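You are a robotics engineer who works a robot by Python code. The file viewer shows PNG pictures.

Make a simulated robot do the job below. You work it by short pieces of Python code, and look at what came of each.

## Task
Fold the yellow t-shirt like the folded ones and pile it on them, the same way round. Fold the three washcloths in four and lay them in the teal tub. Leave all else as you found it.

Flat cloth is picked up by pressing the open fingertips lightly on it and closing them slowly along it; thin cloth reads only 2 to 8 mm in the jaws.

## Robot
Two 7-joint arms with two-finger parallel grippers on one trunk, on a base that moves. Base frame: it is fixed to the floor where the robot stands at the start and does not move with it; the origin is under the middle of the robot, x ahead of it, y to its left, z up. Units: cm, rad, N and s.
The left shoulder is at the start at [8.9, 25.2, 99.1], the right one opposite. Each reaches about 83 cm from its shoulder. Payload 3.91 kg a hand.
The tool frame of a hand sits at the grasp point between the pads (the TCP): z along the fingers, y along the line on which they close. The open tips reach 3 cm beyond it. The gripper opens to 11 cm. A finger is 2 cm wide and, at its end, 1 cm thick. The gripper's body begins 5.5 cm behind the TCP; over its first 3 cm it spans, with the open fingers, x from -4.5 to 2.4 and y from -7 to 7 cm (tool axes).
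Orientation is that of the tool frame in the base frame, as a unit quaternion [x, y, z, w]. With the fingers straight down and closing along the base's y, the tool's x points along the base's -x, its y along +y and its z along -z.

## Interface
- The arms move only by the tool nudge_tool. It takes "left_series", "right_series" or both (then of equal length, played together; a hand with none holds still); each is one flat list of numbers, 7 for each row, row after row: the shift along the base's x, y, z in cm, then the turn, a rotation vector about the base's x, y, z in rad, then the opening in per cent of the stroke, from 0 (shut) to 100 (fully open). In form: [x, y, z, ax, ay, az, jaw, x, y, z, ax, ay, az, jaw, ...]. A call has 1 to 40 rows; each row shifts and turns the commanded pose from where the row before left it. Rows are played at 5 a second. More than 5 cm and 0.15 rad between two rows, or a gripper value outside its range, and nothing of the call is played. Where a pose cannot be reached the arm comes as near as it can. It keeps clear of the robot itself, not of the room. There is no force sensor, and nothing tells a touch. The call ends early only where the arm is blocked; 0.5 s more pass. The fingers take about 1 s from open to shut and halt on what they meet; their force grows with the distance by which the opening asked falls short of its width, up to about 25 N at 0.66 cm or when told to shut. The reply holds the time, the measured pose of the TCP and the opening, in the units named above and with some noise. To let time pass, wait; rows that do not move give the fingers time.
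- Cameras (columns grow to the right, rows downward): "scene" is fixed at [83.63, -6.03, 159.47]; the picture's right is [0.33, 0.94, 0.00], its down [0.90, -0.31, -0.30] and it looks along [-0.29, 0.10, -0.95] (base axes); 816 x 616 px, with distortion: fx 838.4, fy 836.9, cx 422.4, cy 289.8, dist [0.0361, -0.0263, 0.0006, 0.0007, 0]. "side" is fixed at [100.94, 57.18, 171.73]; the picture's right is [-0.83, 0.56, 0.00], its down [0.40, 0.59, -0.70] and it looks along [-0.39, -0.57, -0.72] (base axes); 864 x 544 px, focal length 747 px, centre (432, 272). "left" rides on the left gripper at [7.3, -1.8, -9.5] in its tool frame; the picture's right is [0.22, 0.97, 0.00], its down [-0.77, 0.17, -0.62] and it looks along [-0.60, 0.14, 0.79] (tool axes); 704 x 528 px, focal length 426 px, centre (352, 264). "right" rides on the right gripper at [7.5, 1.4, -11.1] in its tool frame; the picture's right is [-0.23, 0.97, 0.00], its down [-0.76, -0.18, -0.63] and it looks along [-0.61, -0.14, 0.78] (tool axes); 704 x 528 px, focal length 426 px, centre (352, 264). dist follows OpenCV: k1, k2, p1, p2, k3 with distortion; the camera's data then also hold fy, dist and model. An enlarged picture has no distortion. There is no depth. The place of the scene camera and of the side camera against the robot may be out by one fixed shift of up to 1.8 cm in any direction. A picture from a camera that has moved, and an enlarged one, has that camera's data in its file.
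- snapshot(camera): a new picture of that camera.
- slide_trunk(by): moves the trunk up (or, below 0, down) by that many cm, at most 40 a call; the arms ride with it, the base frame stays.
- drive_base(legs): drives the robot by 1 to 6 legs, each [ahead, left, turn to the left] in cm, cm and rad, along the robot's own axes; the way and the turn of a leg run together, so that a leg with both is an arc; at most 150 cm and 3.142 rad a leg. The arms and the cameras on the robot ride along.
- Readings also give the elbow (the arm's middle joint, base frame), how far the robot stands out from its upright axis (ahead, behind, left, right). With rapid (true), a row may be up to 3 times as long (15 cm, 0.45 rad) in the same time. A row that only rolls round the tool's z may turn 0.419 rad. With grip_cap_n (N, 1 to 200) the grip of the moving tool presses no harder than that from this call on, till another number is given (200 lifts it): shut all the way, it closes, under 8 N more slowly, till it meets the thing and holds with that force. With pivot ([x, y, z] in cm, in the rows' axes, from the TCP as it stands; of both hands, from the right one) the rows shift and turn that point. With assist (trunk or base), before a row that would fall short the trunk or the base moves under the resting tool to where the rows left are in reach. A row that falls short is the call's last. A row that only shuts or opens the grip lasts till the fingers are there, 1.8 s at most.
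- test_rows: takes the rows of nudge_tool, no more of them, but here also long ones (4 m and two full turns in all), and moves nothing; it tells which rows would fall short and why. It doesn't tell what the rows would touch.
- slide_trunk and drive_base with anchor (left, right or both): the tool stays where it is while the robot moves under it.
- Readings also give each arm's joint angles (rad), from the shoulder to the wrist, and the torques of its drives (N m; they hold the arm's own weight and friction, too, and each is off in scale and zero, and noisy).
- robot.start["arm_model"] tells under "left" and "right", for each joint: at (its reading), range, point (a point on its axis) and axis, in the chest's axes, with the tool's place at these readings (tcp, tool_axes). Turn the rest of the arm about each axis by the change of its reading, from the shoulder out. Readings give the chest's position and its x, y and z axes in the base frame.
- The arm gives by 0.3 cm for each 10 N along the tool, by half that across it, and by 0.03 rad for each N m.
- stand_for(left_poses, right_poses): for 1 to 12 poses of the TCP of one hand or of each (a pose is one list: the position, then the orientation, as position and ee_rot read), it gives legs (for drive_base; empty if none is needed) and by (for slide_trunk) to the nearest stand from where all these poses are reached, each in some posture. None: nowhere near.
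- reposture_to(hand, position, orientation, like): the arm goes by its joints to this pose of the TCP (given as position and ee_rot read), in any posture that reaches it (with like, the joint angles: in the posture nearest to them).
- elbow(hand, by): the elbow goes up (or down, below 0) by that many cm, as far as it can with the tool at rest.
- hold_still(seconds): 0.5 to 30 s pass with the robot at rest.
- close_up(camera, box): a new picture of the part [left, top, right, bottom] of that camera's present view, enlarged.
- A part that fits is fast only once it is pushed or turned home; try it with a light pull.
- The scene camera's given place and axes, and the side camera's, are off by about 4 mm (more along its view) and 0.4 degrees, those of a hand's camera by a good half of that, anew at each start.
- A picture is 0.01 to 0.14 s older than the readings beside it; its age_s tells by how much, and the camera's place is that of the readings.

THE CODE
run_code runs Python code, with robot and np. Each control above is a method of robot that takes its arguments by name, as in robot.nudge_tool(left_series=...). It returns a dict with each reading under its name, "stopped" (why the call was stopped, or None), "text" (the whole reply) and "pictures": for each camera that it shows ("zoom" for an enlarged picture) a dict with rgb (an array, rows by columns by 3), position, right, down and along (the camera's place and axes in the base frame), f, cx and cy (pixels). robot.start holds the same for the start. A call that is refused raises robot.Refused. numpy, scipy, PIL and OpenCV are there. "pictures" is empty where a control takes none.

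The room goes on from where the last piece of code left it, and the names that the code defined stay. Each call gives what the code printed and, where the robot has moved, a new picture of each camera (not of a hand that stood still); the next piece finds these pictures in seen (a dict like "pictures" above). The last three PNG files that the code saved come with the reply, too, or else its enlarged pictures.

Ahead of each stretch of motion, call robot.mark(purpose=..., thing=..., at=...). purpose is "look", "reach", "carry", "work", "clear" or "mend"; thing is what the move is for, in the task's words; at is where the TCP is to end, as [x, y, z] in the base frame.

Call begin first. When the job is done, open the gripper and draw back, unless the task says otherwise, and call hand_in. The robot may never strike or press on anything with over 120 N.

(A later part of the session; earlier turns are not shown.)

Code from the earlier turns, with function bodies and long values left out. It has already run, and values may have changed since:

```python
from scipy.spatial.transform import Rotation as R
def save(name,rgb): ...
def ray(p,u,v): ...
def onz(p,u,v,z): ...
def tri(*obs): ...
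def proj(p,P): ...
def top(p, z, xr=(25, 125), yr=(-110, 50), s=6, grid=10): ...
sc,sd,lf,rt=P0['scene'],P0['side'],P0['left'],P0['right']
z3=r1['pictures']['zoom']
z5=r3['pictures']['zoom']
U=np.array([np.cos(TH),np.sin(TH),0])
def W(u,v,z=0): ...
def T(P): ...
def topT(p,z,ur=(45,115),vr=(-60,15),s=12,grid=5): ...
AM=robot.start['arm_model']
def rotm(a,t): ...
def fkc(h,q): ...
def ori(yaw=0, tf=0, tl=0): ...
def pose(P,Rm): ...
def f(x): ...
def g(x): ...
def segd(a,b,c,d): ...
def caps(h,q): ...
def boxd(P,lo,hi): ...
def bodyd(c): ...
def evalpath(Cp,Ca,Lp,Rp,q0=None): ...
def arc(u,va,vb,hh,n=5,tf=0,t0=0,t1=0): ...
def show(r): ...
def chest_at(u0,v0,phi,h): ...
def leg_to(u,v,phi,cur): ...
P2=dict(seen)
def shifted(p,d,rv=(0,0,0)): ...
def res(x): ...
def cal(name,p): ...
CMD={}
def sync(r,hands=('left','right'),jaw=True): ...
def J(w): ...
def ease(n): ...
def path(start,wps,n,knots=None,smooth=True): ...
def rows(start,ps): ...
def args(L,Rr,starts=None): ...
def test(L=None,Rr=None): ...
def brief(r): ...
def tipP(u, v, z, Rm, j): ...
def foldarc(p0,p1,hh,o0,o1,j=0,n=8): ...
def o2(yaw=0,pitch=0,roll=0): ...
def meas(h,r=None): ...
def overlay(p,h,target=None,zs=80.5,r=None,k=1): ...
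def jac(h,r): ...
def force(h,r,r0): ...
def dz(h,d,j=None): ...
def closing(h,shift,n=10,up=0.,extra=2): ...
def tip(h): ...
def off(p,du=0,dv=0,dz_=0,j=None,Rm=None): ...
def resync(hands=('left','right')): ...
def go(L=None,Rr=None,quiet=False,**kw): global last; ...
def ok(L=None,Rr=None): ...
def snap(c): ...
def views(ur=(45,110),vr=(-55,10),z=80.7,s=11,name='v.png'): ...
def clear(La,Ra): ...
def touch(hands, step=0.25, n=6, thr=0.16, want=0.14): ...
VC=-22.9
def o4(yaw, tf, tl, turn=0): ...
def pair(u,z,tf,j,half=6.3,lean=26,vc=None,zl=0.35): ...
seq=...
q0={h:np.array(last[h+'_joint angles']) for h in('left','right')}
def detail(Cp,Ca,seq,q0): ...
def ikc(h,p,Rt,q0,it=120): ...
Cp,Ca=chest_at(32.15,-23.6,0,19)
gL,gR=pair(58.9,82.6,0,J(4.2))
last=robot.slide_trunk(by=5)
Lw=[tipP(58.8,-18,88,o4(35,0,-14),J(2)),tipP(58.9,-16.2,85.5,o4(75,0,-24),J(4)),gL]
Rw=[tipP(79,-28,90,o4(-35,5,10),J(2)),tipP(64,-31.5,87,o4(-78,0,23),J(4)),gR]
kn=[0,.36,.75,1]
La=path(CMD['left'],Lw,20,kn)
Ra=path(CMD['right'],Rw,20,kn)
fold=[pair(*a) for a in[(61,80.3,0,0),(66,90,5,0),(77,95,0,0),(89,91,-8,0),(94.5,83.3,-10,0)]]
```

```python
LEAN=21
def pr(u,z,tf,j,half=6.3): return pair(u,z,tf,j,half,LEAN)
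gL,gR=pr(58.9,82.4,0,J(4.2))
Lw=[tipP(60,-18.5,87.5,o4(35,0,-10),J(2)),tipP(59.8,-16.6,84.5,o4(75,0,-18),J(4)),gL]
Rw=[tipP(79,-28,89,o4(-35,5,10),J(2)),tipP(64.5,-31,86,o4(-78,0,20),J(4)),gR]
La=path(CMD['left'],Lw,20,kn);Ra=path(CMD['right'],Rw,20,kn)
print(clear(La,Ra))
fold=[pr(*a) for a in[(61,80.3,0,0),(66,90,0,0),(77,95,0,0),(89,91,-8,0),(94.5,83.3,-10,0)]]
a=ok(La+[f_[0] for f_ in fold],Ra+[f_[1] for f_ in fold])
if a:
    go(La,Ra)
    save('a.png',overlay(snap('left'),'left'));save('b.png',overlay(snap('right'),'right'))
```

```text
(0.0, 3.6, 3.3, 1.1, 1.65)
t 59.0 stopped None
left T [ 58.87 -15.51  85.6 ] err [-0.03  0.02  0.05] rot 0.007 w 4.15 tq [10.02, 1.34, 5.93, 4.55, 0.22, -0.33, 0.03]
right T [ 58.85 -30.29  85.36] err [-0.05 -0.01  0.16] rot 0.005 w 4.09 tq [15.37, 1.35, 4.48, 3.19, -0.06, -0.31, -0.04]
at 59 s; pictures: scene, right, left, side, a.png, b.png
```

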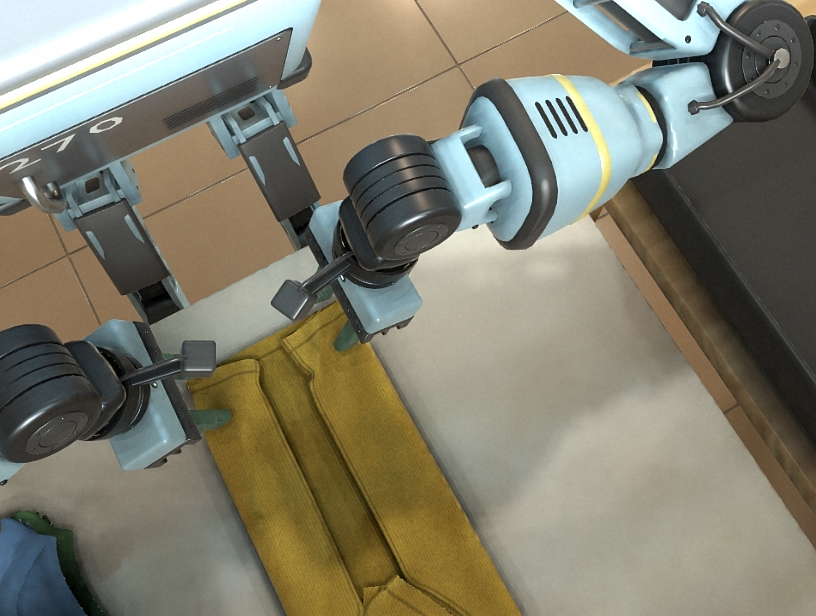

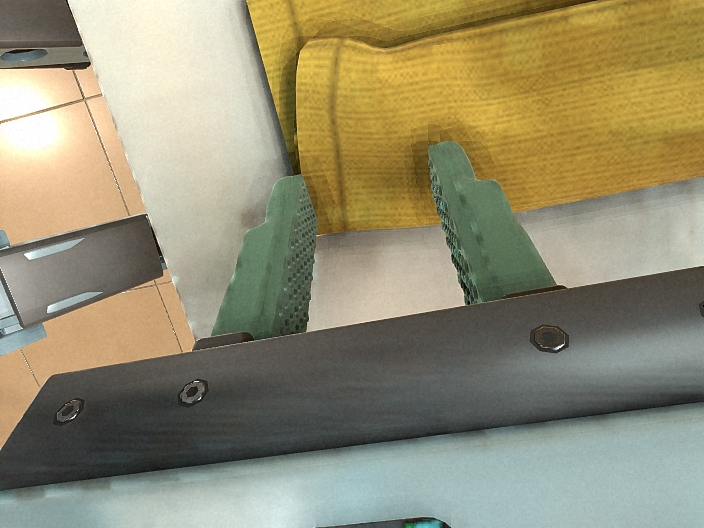

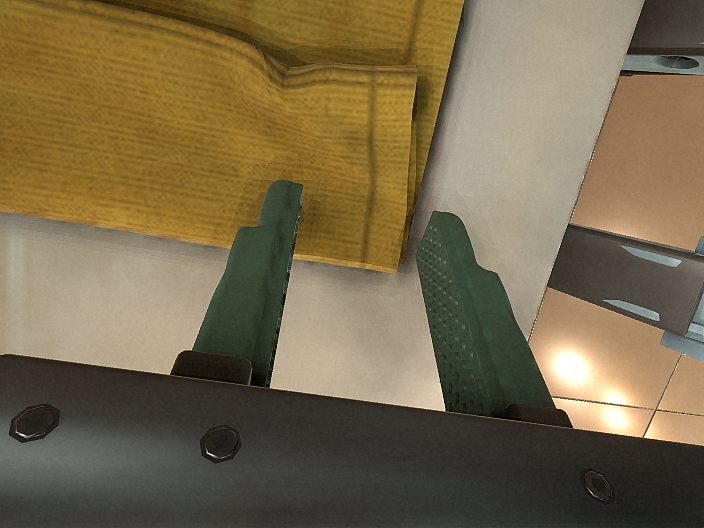

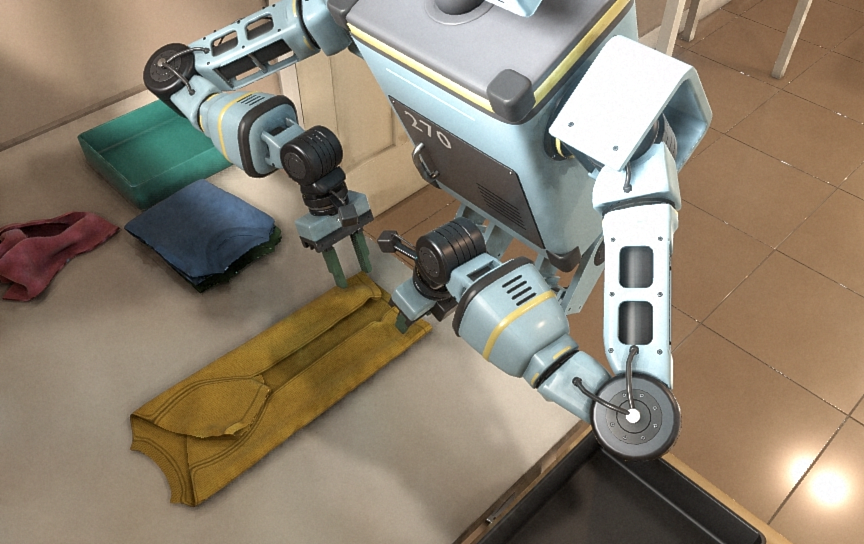

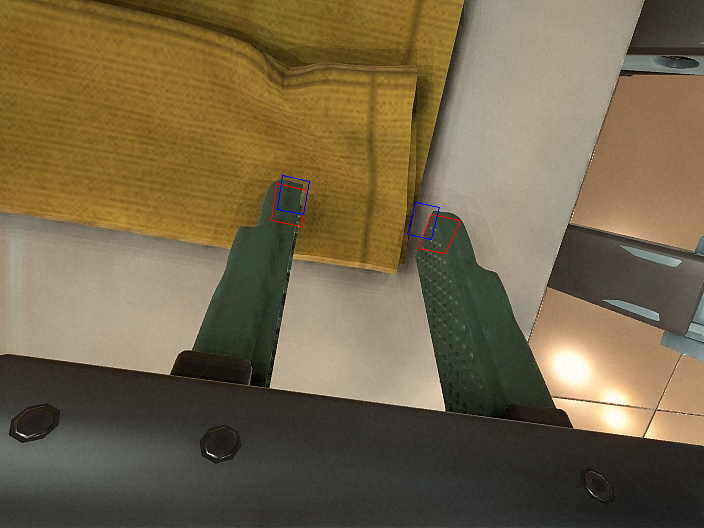

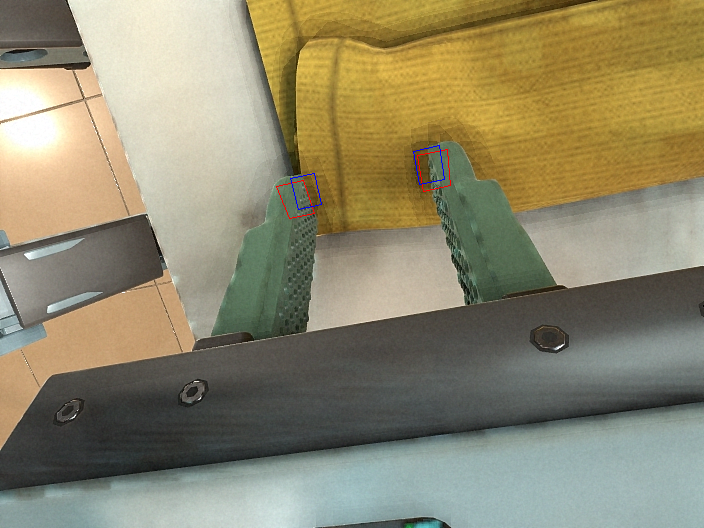

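```python
oL=CMD['left'][1];oR=CMD['right'][1]
gL=tipP(59.8,-16.9,81.3,oL,J(4.2));gR=tipP(59.2,-28.9,80.9,oR,J(4.2))
go(path(CMD['left'],[gL],4),path(CMD['right'],[gR],4),quiet=True);rf=last
up=touch(('left','right'),thr=.14);print(up)
if len(up)==2:
    robot.mark(purpose='work',thing='yellow t-shirt',at=list(CMD['right'][0]))
    go(closing('left',U*1.8,up=up['left']),closing('right',U*1.8,up=up['right']))
    print(tip('left'),tip('right'))
```

```text
left tipz 81.05 lag 0.07 F 2.2
right tipz 80.65 lag 0.2 F 3.0
left tipz 80.8 lag 0.11 F 1.3
left tipz 80.55 lag 0.2 F 5.7
{'right': 0.029258720508396424, 'left': 0.029258720508396424}
t 64.3 stopped None
left T [ 61.5  -15.87  83.57] err [-0.1  -0.04  0.19] rot 0.005 w 0.71 tq [10.3, 2.09, 5.87, 3.56, 0.03, -0.08, 0.05]
right T [ 61.   -30.04  83.7 ] err [-0.   -0.07  0.22] rot 0.005 w 0.37 tq [15.58, 1.44, 4.49, 2.92, -0.16, -0.19, 0.0]
[ 61.6  -16.9   80.58] [ 61.   -28.9   80.68]
at 64 s; pictures: scene, right, left, side
```

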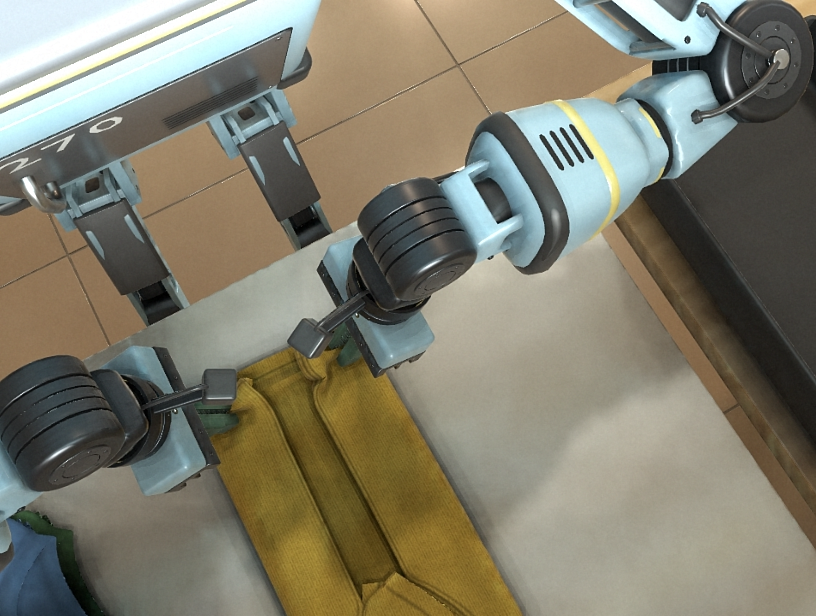

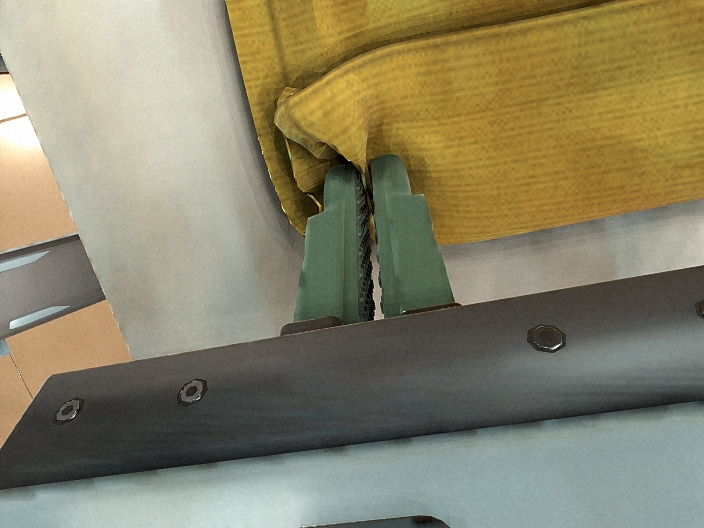

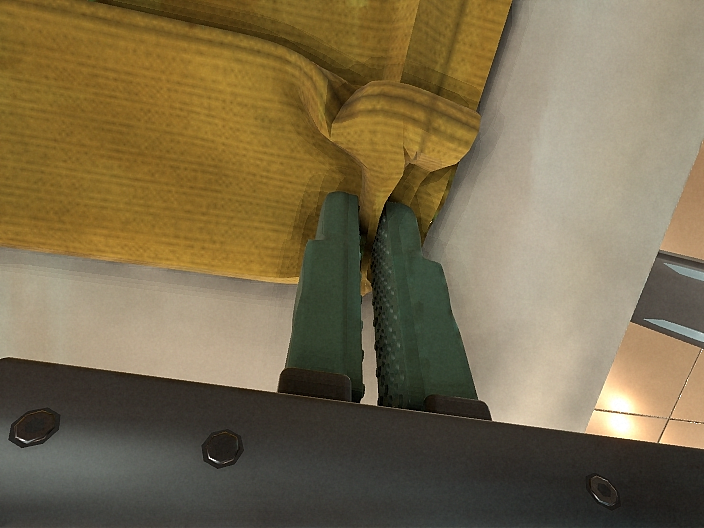

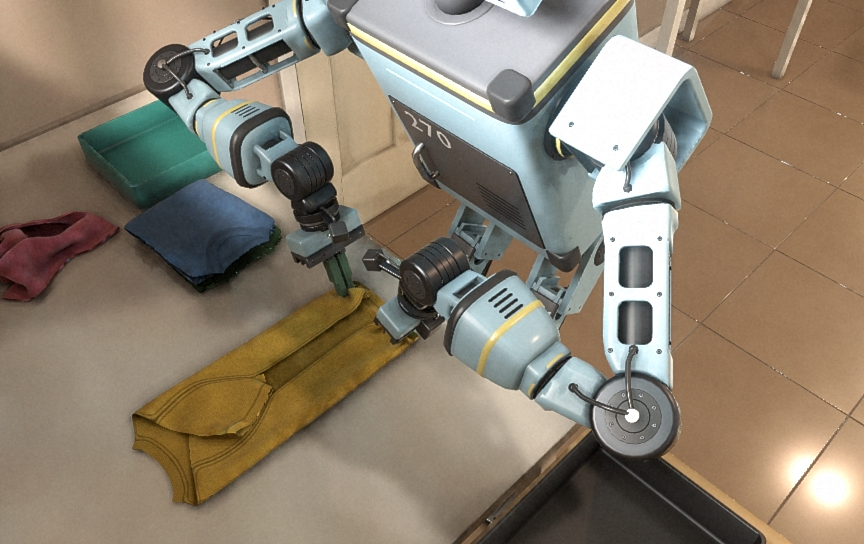

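```python
def two(u,z,tf,j,vl=-16.9,vr=-28.9,du=.6):
    return tipP(u+du,vl,z,o4(90,tf,-LEAN),j),tipP(u,vr,z,o4(-90,tf,LEAN),j)
w=[two(61.7,83.5,0,0),two(64,87.5,0,0)]
La=path(CMD['left'],[a[0] for a in w],7);Ra=path(CMD['right'],[a[1] for a in w],7)
robot.mark(purpose='work',thing='yellow t-shirt',at=list(W(94.5,VC,86)))
if ok(La,Ra):
    go(La,Ra)
    r=robot.close_up(camera='side',box=[290,230,450,370]);save('c.png',r['pictures']['zoom']['rgb'])
    r=robot.close_up(camera='scene',box=[140,280,420,500]);save('d.png',r['pictures']['zoom']['rgb'])
```

```text
t 66.3 stopped None
left T [ 64.53 -15.83  90.37] err [-0.07 -0.01  0.07] rot 0.008 w 0.68 tq [11.91, 1.57, 6.91, 3.5, 0.16, -0.3, 0.09]
right T [ 64.08 -29.99  90.51] err [ 0.08 -0.02  0.21] rot 0.006 w 0.37 tq [17.07, 0.6, 5.19, 1.85, -0.13, -0.22, 0.02]
at 67 s; pictures: scene, right, left, side, c.png, d.png
```

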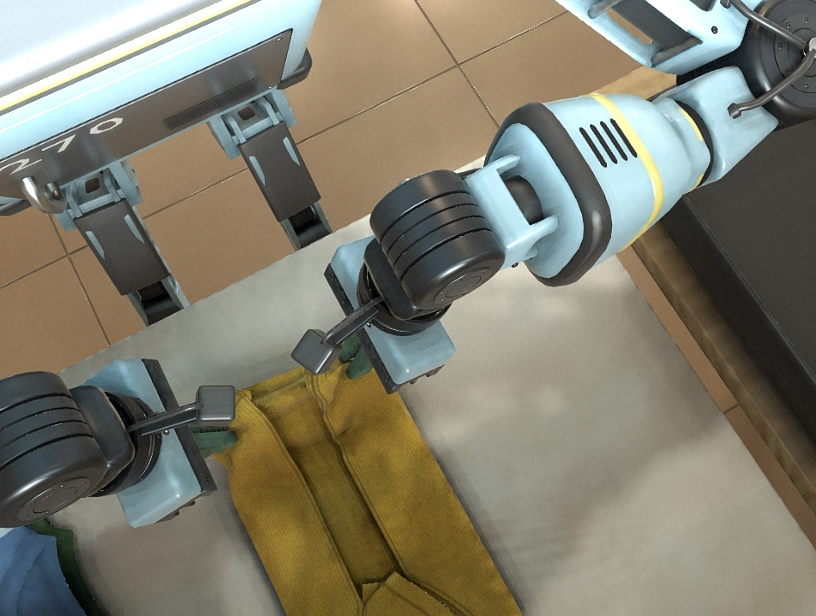

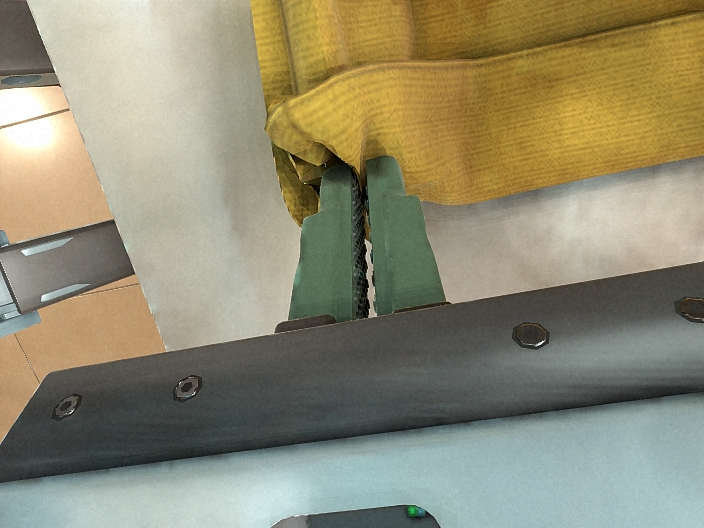

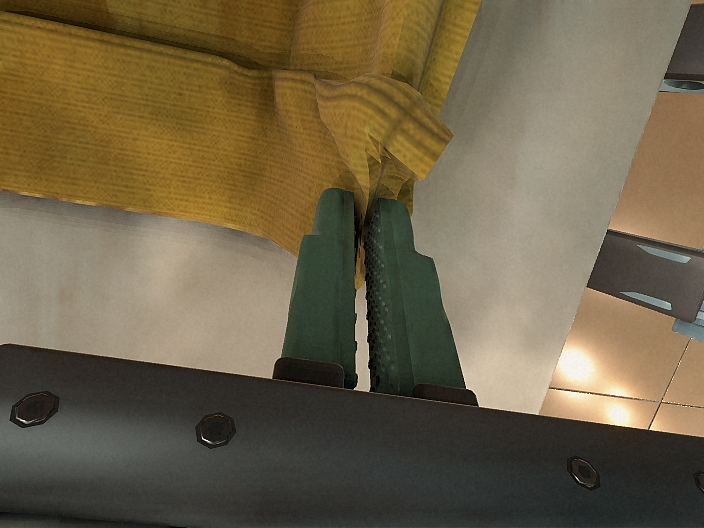

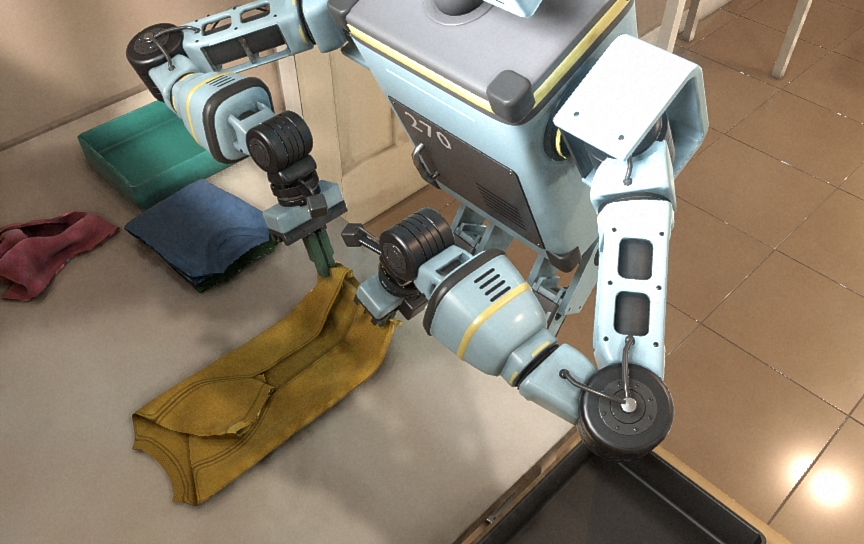

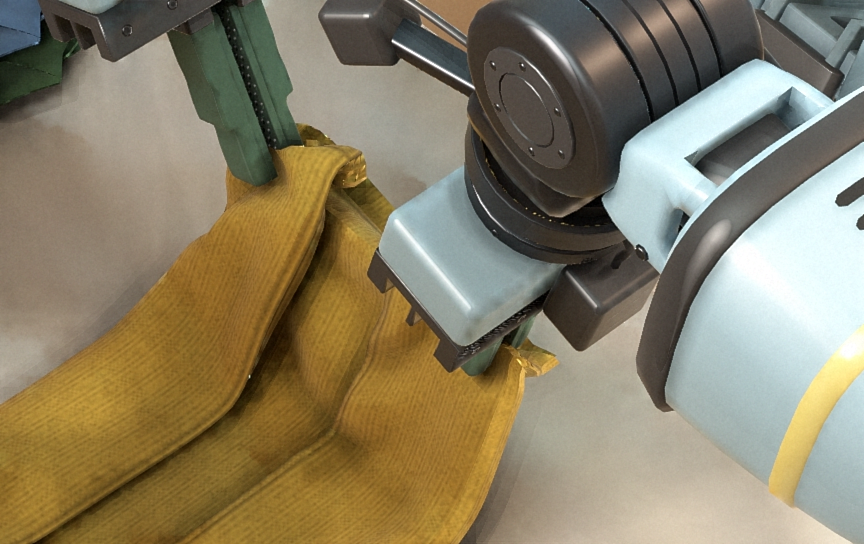

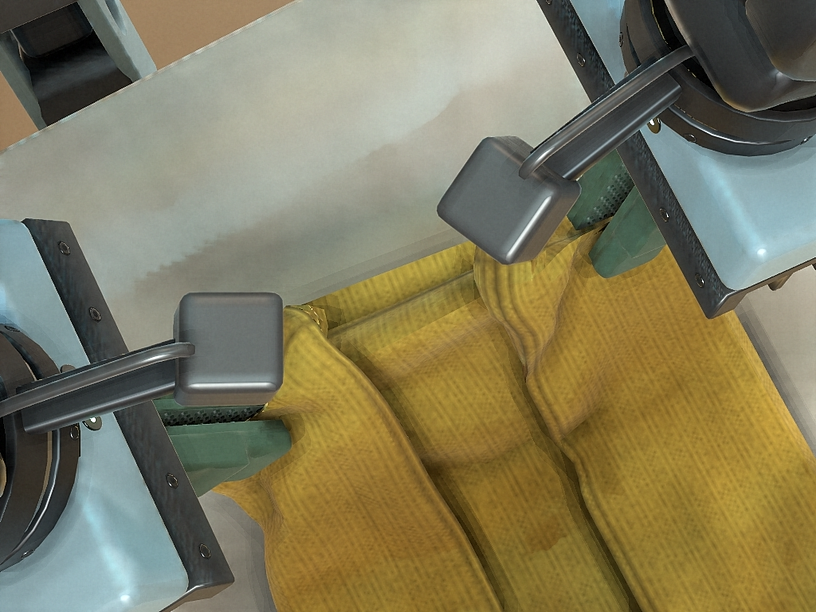

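```python
w=[two(69,92.5,0,0),two(77.5,95,0,0,du=.3),two(87,92.5,-6,0,du=0),two(92.8,87,-10,0,vl=-17.1,vr=-29.3,du=-.3),two(94.6,83.4,-10,0,vl=-17.1,vr=-29.4,du=-.3)]
La=path(CMD['left'],[a[0] for a in w],20);Ra=path(CMD['right'],[a[1] for a in w],20)
if ok(La,Ra):
    go(La,Ra);views()
    r=robot.close_up(camera='side',box=[110,330,350,520]);save('c.png',r['pictures']['zoom']['rgb'])
```

```text
t 72.2 stopped None
left T [ 94.65 -16.    86.25] err [-0.14  0.02  0.09] rot 0.005 w 0.65 tq [20.33, 0.71, 5.91, 3.47, 0.46, -0.06, 0.11]
right T [ 95.09 -30.53  86.25] err [ 0.   -0.06  0.09] rot 0.009 w 0.34 tq [30.39, 0.47, 3.58, 1.09, 0.18, -0.08, 0.03]
at 72 s; pictures: scene, right, left, side, v.png, c.png
```

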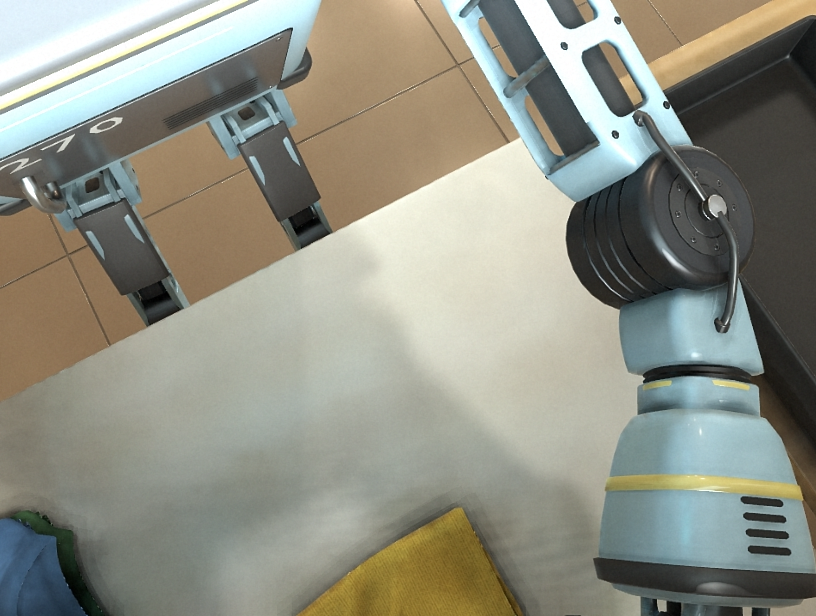

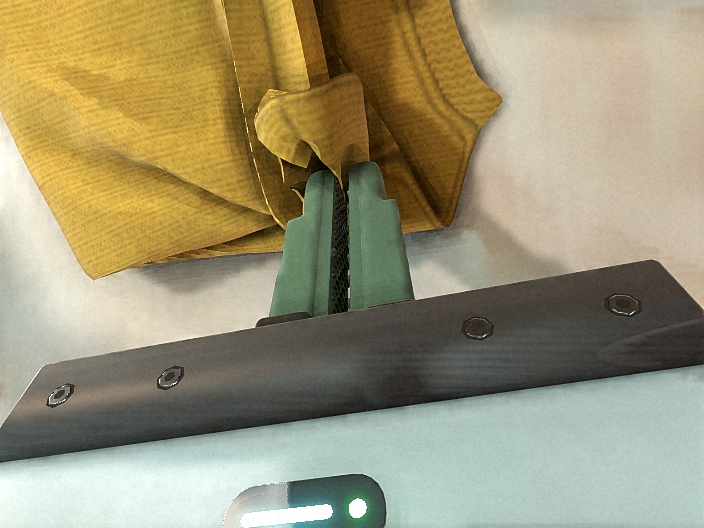

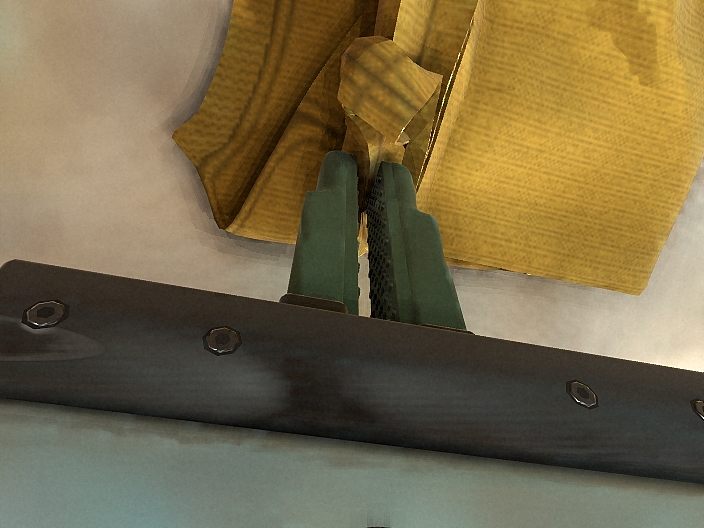

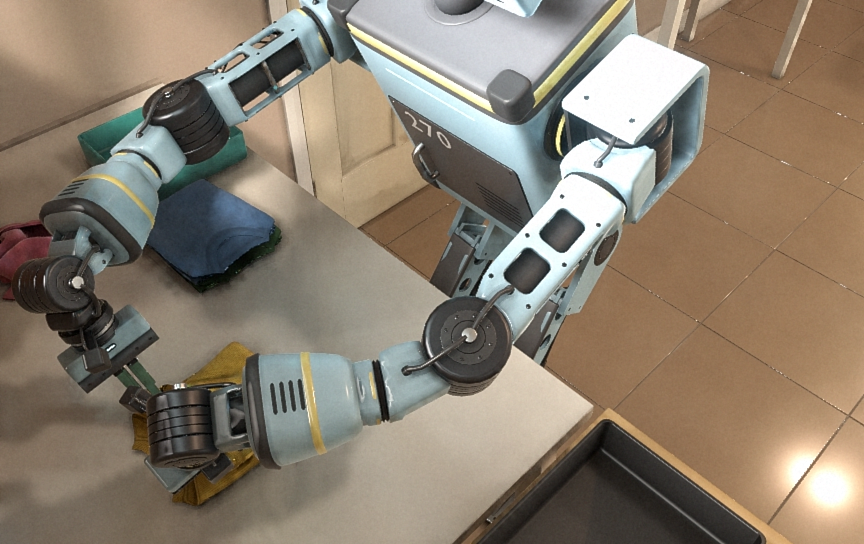

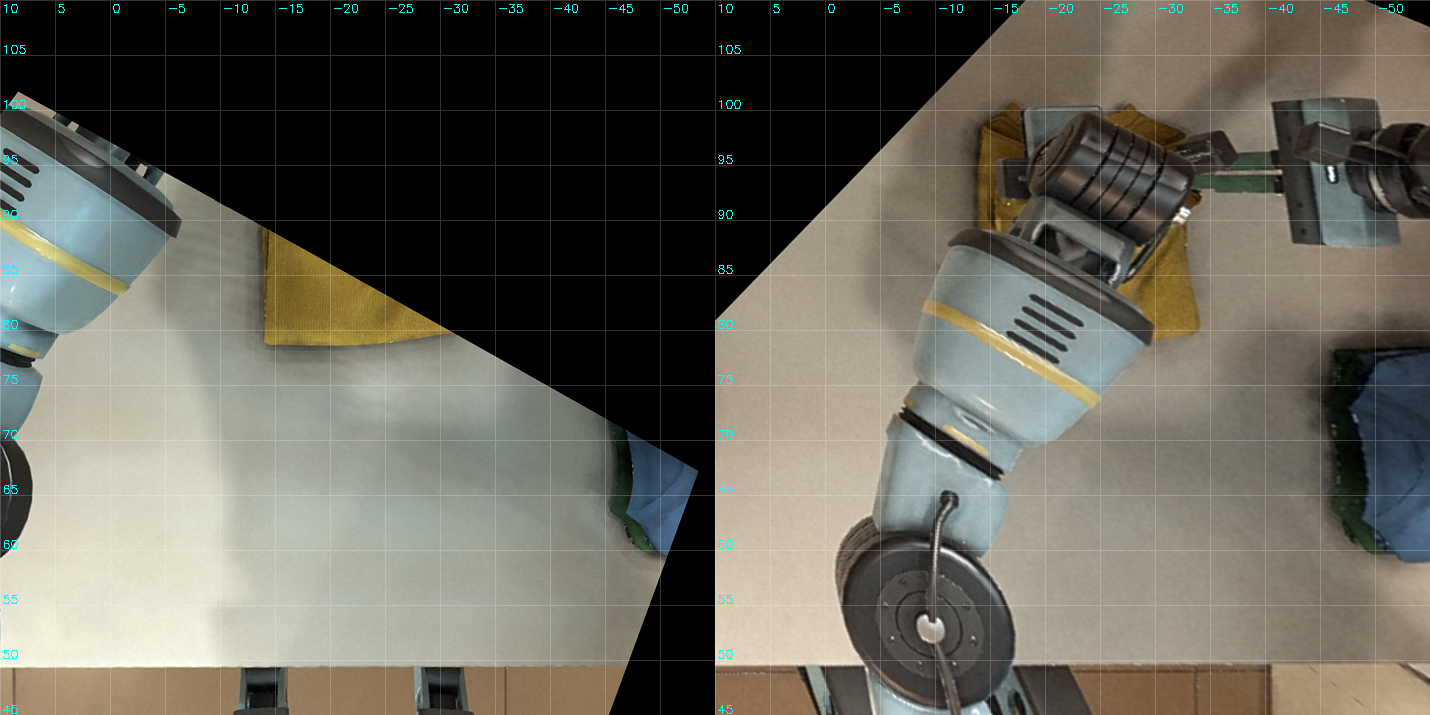

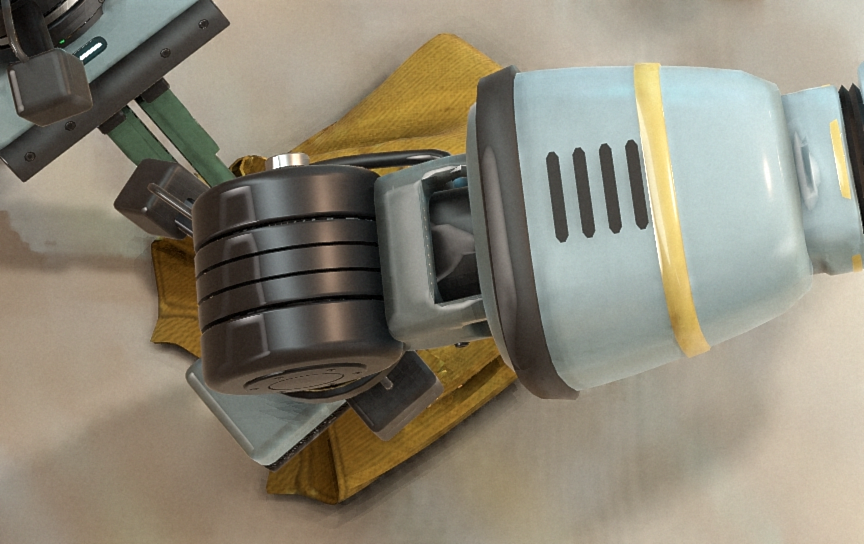

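```python
w=[two(93.6,83.2,-10,0,vl=-17.1,vr=-31.0,du=.6),two(94.6,84.1,-7,J(3.0),vl=-17.1,vr=-31.0,du=.6),two(93.5,87,3,J(3.0),vl=-17.3,vr=-30,du=.3)]
kn=[0,.3,.68,1]
La=path(CMD['left'],[a[0] for a in w],14,kn,smooth=False);Ra=path(CMD['right'],[a[1] for a in w],14,kn,smooth=False)
if ok(La,Ra):
    robot.mark(purpose='clear',thing='yellow t-shirt',at=list(Ra[-1][0]))
    go(La,Ra)
    a=topT(snap('left'),82.3,(72,106),(-38,-8),20);b=topT(snap('right'),82.3,(72,106),(-38,-8),20);save('v.png',np.hstack([a,b]))
```

```text
t 75.5 stopped None
left T [ 93.58 -16.24  89.87] err [-0.07 -0.01  0.07] rot 0.008 w 2.98 tq [19.56, -0.38, 8.06, 3.0, 0.56, -0.25, 0.02]
right T [ 93.4  -31.14  89.97] err [ 0.05 -0.07  0.17] rot 0.005 w 3.01 tq [27.83, -0.15, 6.44, 0.68, 0.35, -0.16, -0.02]
at 76 s; pictures: scene, right, left, side, v.png
```

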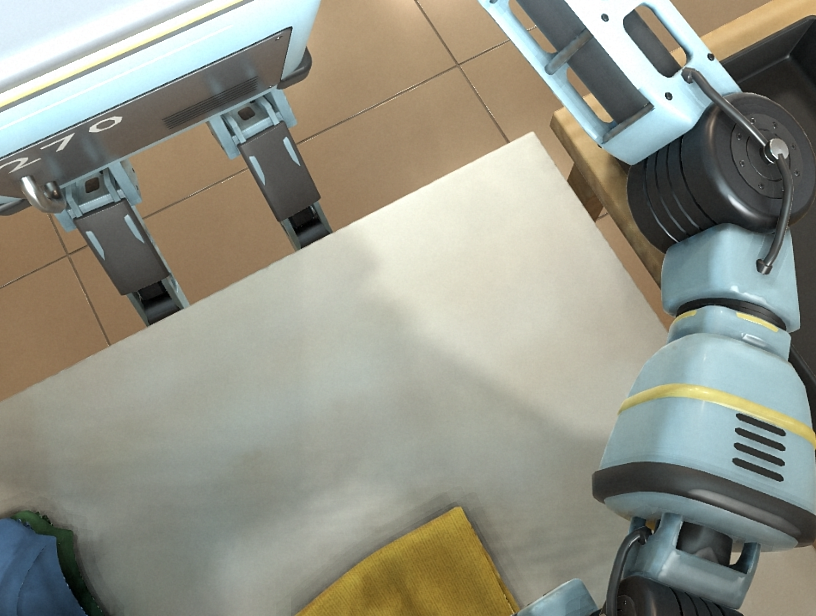

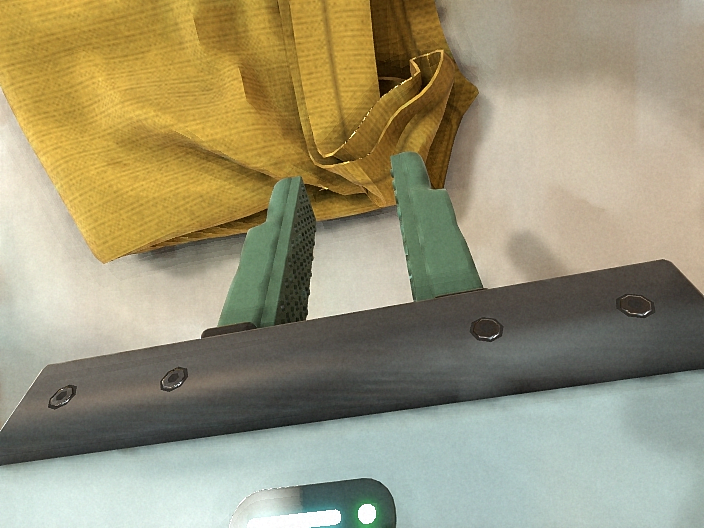

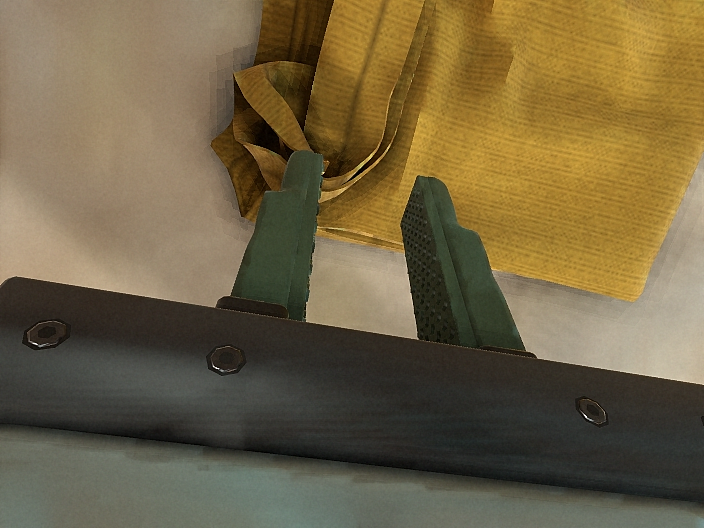

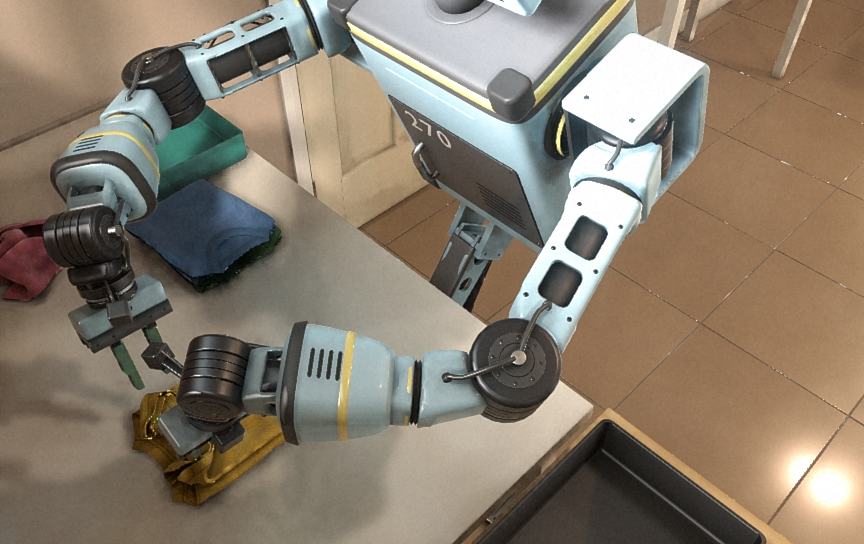

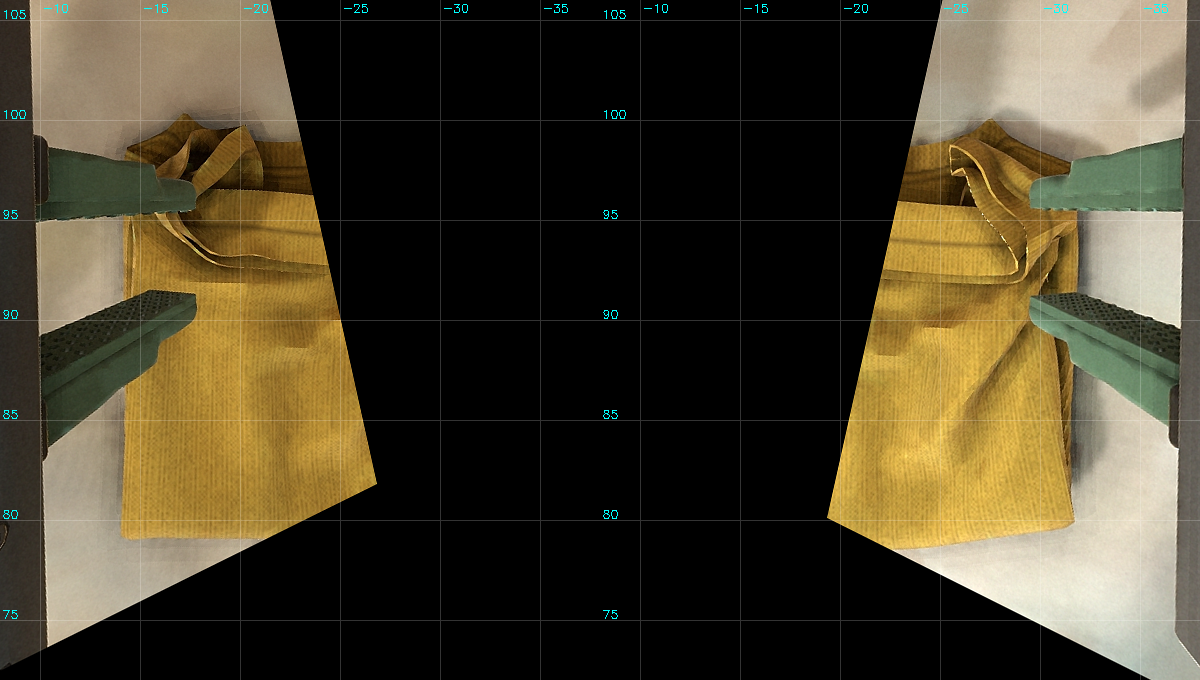

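```python
def br(u,hh,tf,j=0,vl=-18.3,vr=-27.7,lean=27):
    return tipP(u,vl,80.7+hh,o4(90,tf,-lean),j),tipP(u,vr,80.35+hh,o4(-90,tf,lean),j)
w=[br(90,5.3,3,J(1),vl=-17.8,vr=-28.7,lean=25),br(88.8,3.2,3),br(90.5,2.55,3),br(95.5,2.0,6,vr=-28),br(101,1.6,12,vl=-18,vr=-28.5),br(101,5.5,14,vl=-17.5,vr=-29)]
kn=[0,.17,.3,.4,.62,.86,1]
La=path(CMD['left'],[a[0] for a in w],24,kn,smooth=False);Ra=path(CMD['right'],[a[1] for a in w],24,kn,smooth=False)
print(clear(La,Ra))
if ok(La,Ra):
    robot.mark(purpose='work',thing='yellow t-shirt',at=list(Ra[-1][0]))
    go(La,Ra)
    a=topT(snap('left'),82.3,(72,106),(-38,-8),20);b=topT(snap('right'),82.3,(72,106),(-38,-8),20);save('v.png',np.hstack([a,b]))
```

```text
(0.0, 3.7, 19.9, 0.79, 1.35)
t 81.0 stopped None
left T [100.31 -16.08  88.82] err [-0.05  0.06  0.03] rot 0.006 w 0.0 tq [21.04, -0.47, 7.79, 3.33, 0.59, -0.32, 0.09]
right T [100.39 -30.45  88.63] err [ 0.04 -0.09  0.19] rot 0.008 w 0.0 tq [30.14, 0.12, 5.44, 0.98, 0.38, -0.3, -0.06]
at 81 s; pictures: scene, right, left, side, v.png
```

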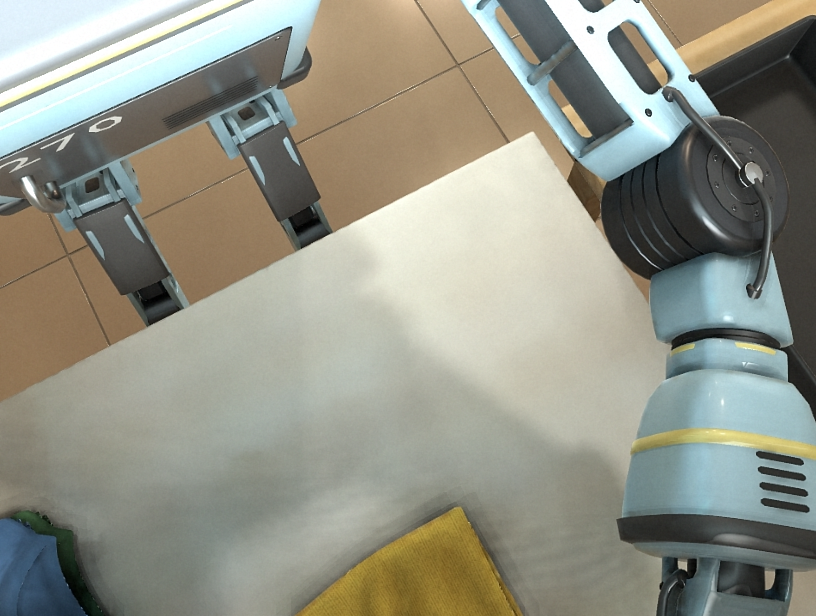

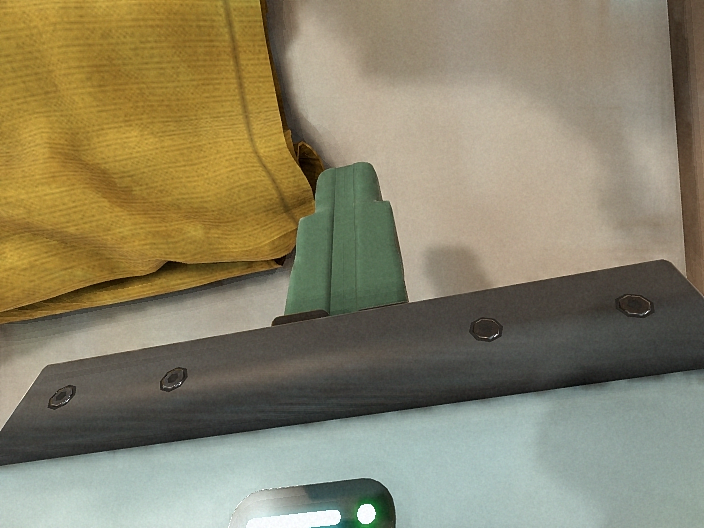

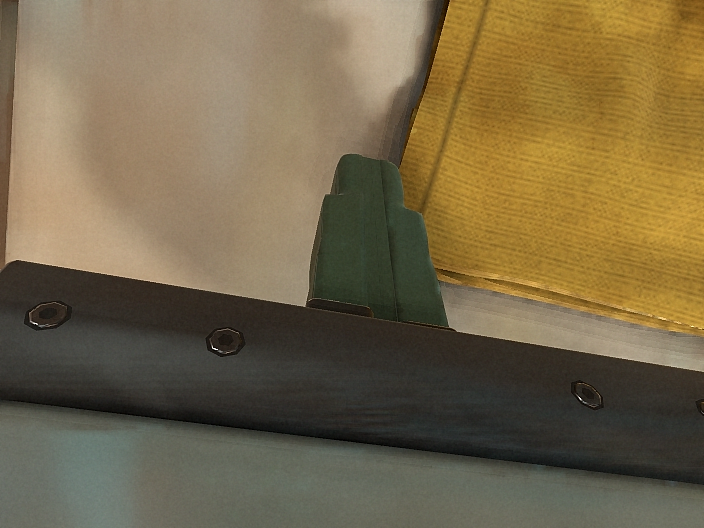

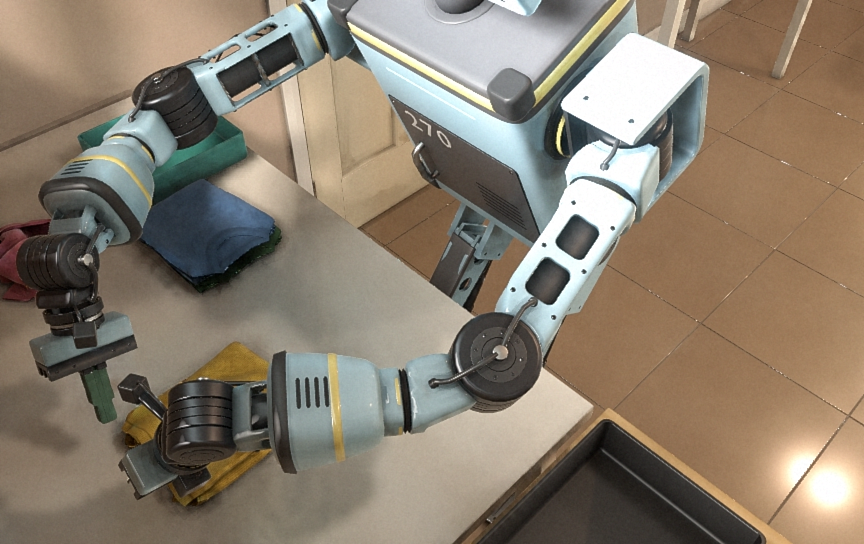

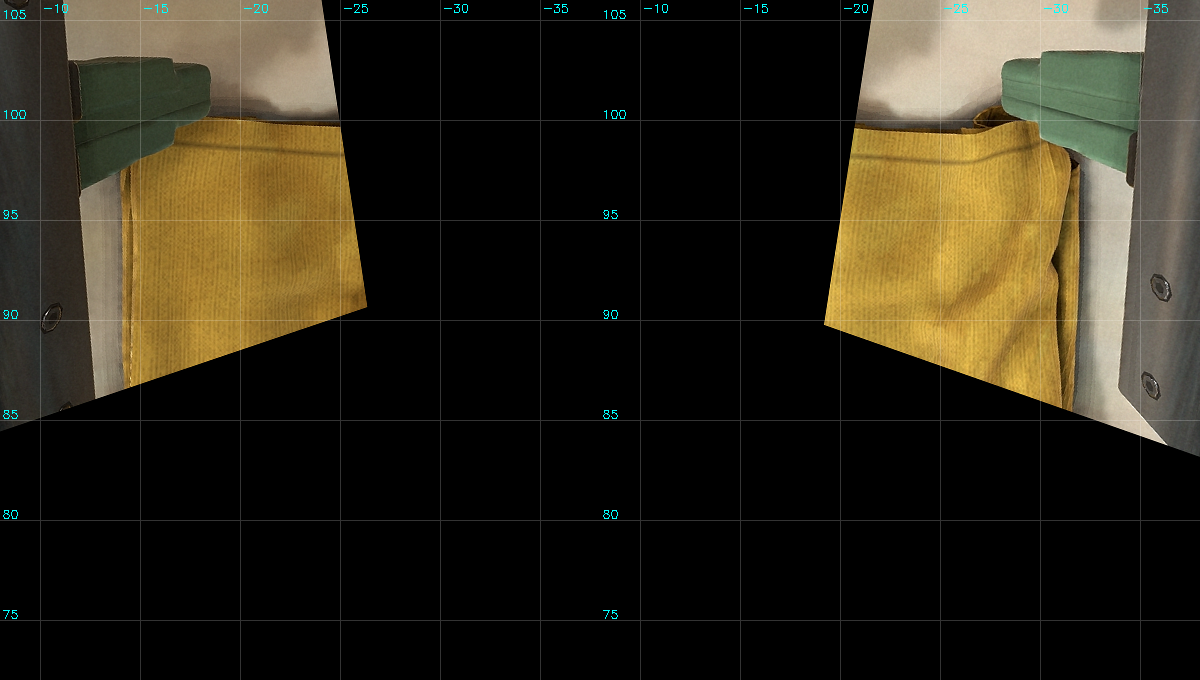

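```python
c3=cal('side',z3);c5=cal('scene',z5);R2=P2['right']
for n,ob in {'tip near':[(c3,699,289),(c5,256,259)],'tip far':[(c3,511,431),(R2,363,64)],'sh far':[(c3,381,448),(R2,351,123)],'fold far':[(c3,96,241),(R2,160,198)],'green tip':[(c3,723,333),(c5,331,232)]}.items():
    x_,e=tri(*ob);print(n,T(x_),e)
print('fold near',T(onz(c3,425,38,84.6)),'sh near',T(onz(c3,724,212,84.6)))
sdc=cal('side',sd)
for n,px in {'rim nearL':(246,133),'rim farL':(137,188),'rim farR':(78,137),'rim nearR':(186,90)}.items():print(n,T(onz(sdc,*px,86.9)))
save('t3.png',topT(c3,84.5,(50,90),(-80,-40),20))
PA=-84.5 # heading of the pile's axis from collar to fold, table frame
def hold(u,v,z,tf,turn,j=0,half=6.15):
    s_=np.array([-np.sin(np.radians(turn)),np.cos(np.radians(turn))])*half
    return tipP(u+s_[0],v+s_[1],z+.3,o4(90,tf,-LEAN,turn),j),tipP(u-s_[0],v-s_[1],z,o4(-90,tf,LEAN,turn),j)
q0={h:np.array(last[h+'_joint angles']) for h in('left','right')}
res_=[]
for phi in(-20,-35,-50,-65):
  for u0 in(24,30):
    for v0 in(-30,-38,-46,-54):
        Cp,Ca=chest_at(u0,v0,phi,17)
        b=np.array([u0,v0])+47*np.array([np.cos(np.radians(phi)),np.sin(np.radians(phi))])
        sq=[hold(b[0],b[1],107,5,phi),hold(69,-45,107,0,PA),hold(69.7,-55,101,-5,PA),hold(70.3,-63,93,-12,PA),hold(70.6,-66.5,86,-15,PA)]
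        print(phi,u0,v0,evalpath(Cp,Ca,[s_[0][:2] for s_ in sq],[s_[1][:2] for s_ in sq],q0))
```

```text
tip near [ 64.31 -45.7   84.06] [0.02, 0.02]
tip far [ 73.71 -44.75  83.26] [0.28, 0.28]
sh far [ 77.93 -46.78  83.74] [0.47, 0.47]
fold far [ 80.33 -65.25  83.88] [0.16, 0.16]
green tip [ 64.05 -44.96  81.92] [0.01, 0.01]
fold near [ 63.83 -66.64  84.6 ] sh near [ 61.15 -48.26  84.6 ]
rim nearL [ 51.58 -70.22  86.9 ]
rim farL [ 74.75 -69.76  86.9 ]
rim farR [ 75.24 -91.26  86.9 ]
rim nearR [ 51.86 -91.29  86.9 ]
-20 24 -30 (20.2, 3.3, 8.0, 0.05, 1.99)
-20 24 -38 (10.9, 3.3, 5.5, 0.05, 1.99)
-20 24 -46 (2.5, 2.8, 3.1, 0.35, 1.99)
-20 24 -54 (0.0, 3.3, 0.7, 0.85, 1.99)
-20 30 -30 (11.8, 3.3, 2.9, 0.42, 1.98)
-20 30 -38 (10.9, 3.3, 0.5, 0.44, 1.99)
-20 30 -46 (0.0, 3.3, -2.0, 0.73, 1.99)
-20 30 -54 (0.0, 3.3, -4.4, 1.2, 1.99)
-35 24 -30 (7.7, 2.5, 8.0, 0.05, 1.99)
-35 24 -38 (1.0, 2.8, 3.9, 0.42, 1.99)
-35 24 -46 (0.0, 3.3, -0.2, 0.98, 1.99)
-35 24 -54 (11.9, 3.3, -4.2, 1.33, 1.99)
-35 30 -30 (4.2, 2.8, 3.6, 0.05, 1.97)
-35 30 -38 (0.0, 3.3, -0.5, 0.77, 1.99)
-35 30 -46 (0.0, 3.3, -4.6, 1.26, 1.99)
-35 30 -54 (3.0, 0.4, -6.0, 1.57, 1.99)
-50 24 -30 (0.5, 3.1, 5.9, 0.09, 1.99)
-50 24 -38 (0.0, 3.3, 0.6, 1.04, 1.99)
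-50 24 -46 (10.5, 3.3, -2.9, 1.4, 1.97)
-50 24 -54 (11.4, -0.7, -6.0, 1.58, 1.93)
-50 30 -30 (0.0, 3.3, 2.5, 0.79, 1.93)
-50 30 -38 (0.0, 3.3, -3.0, 1.28, 1.92)
-50 30 -46 (1.4, -1.1, -6.0, 1.61, 1.92)
-50 30 -54 (8.2, -3.9, -6.0, 1.78, 1.87)
-65 24 -30 (1.9, 3.3, 2.9, 0.89, 1.94)
-65 24 -38 (13.5, 3.3, -2.2, 1.13, 1.89)
-65 24 -46 (11.9, -2.4, -6.0, 1.26, 1.82)
-65 24 -54 (22.3, -4.0, -6.0, 1.34, 1.93)
-65 30 -30 (0.0, 3.3, -0.4, 1.27, 1.88)
-65 30 -38 (3.1, 0.1, -6.0, 1.46, 1.83)
-65 30 -46 (6.6, -4.5, -6.0, 1.58, 1.76)
-65 30 -54 (14.7, -3.6, -6.0, 1.63, 1.94)
at 81 s; pictures: t3.png
```

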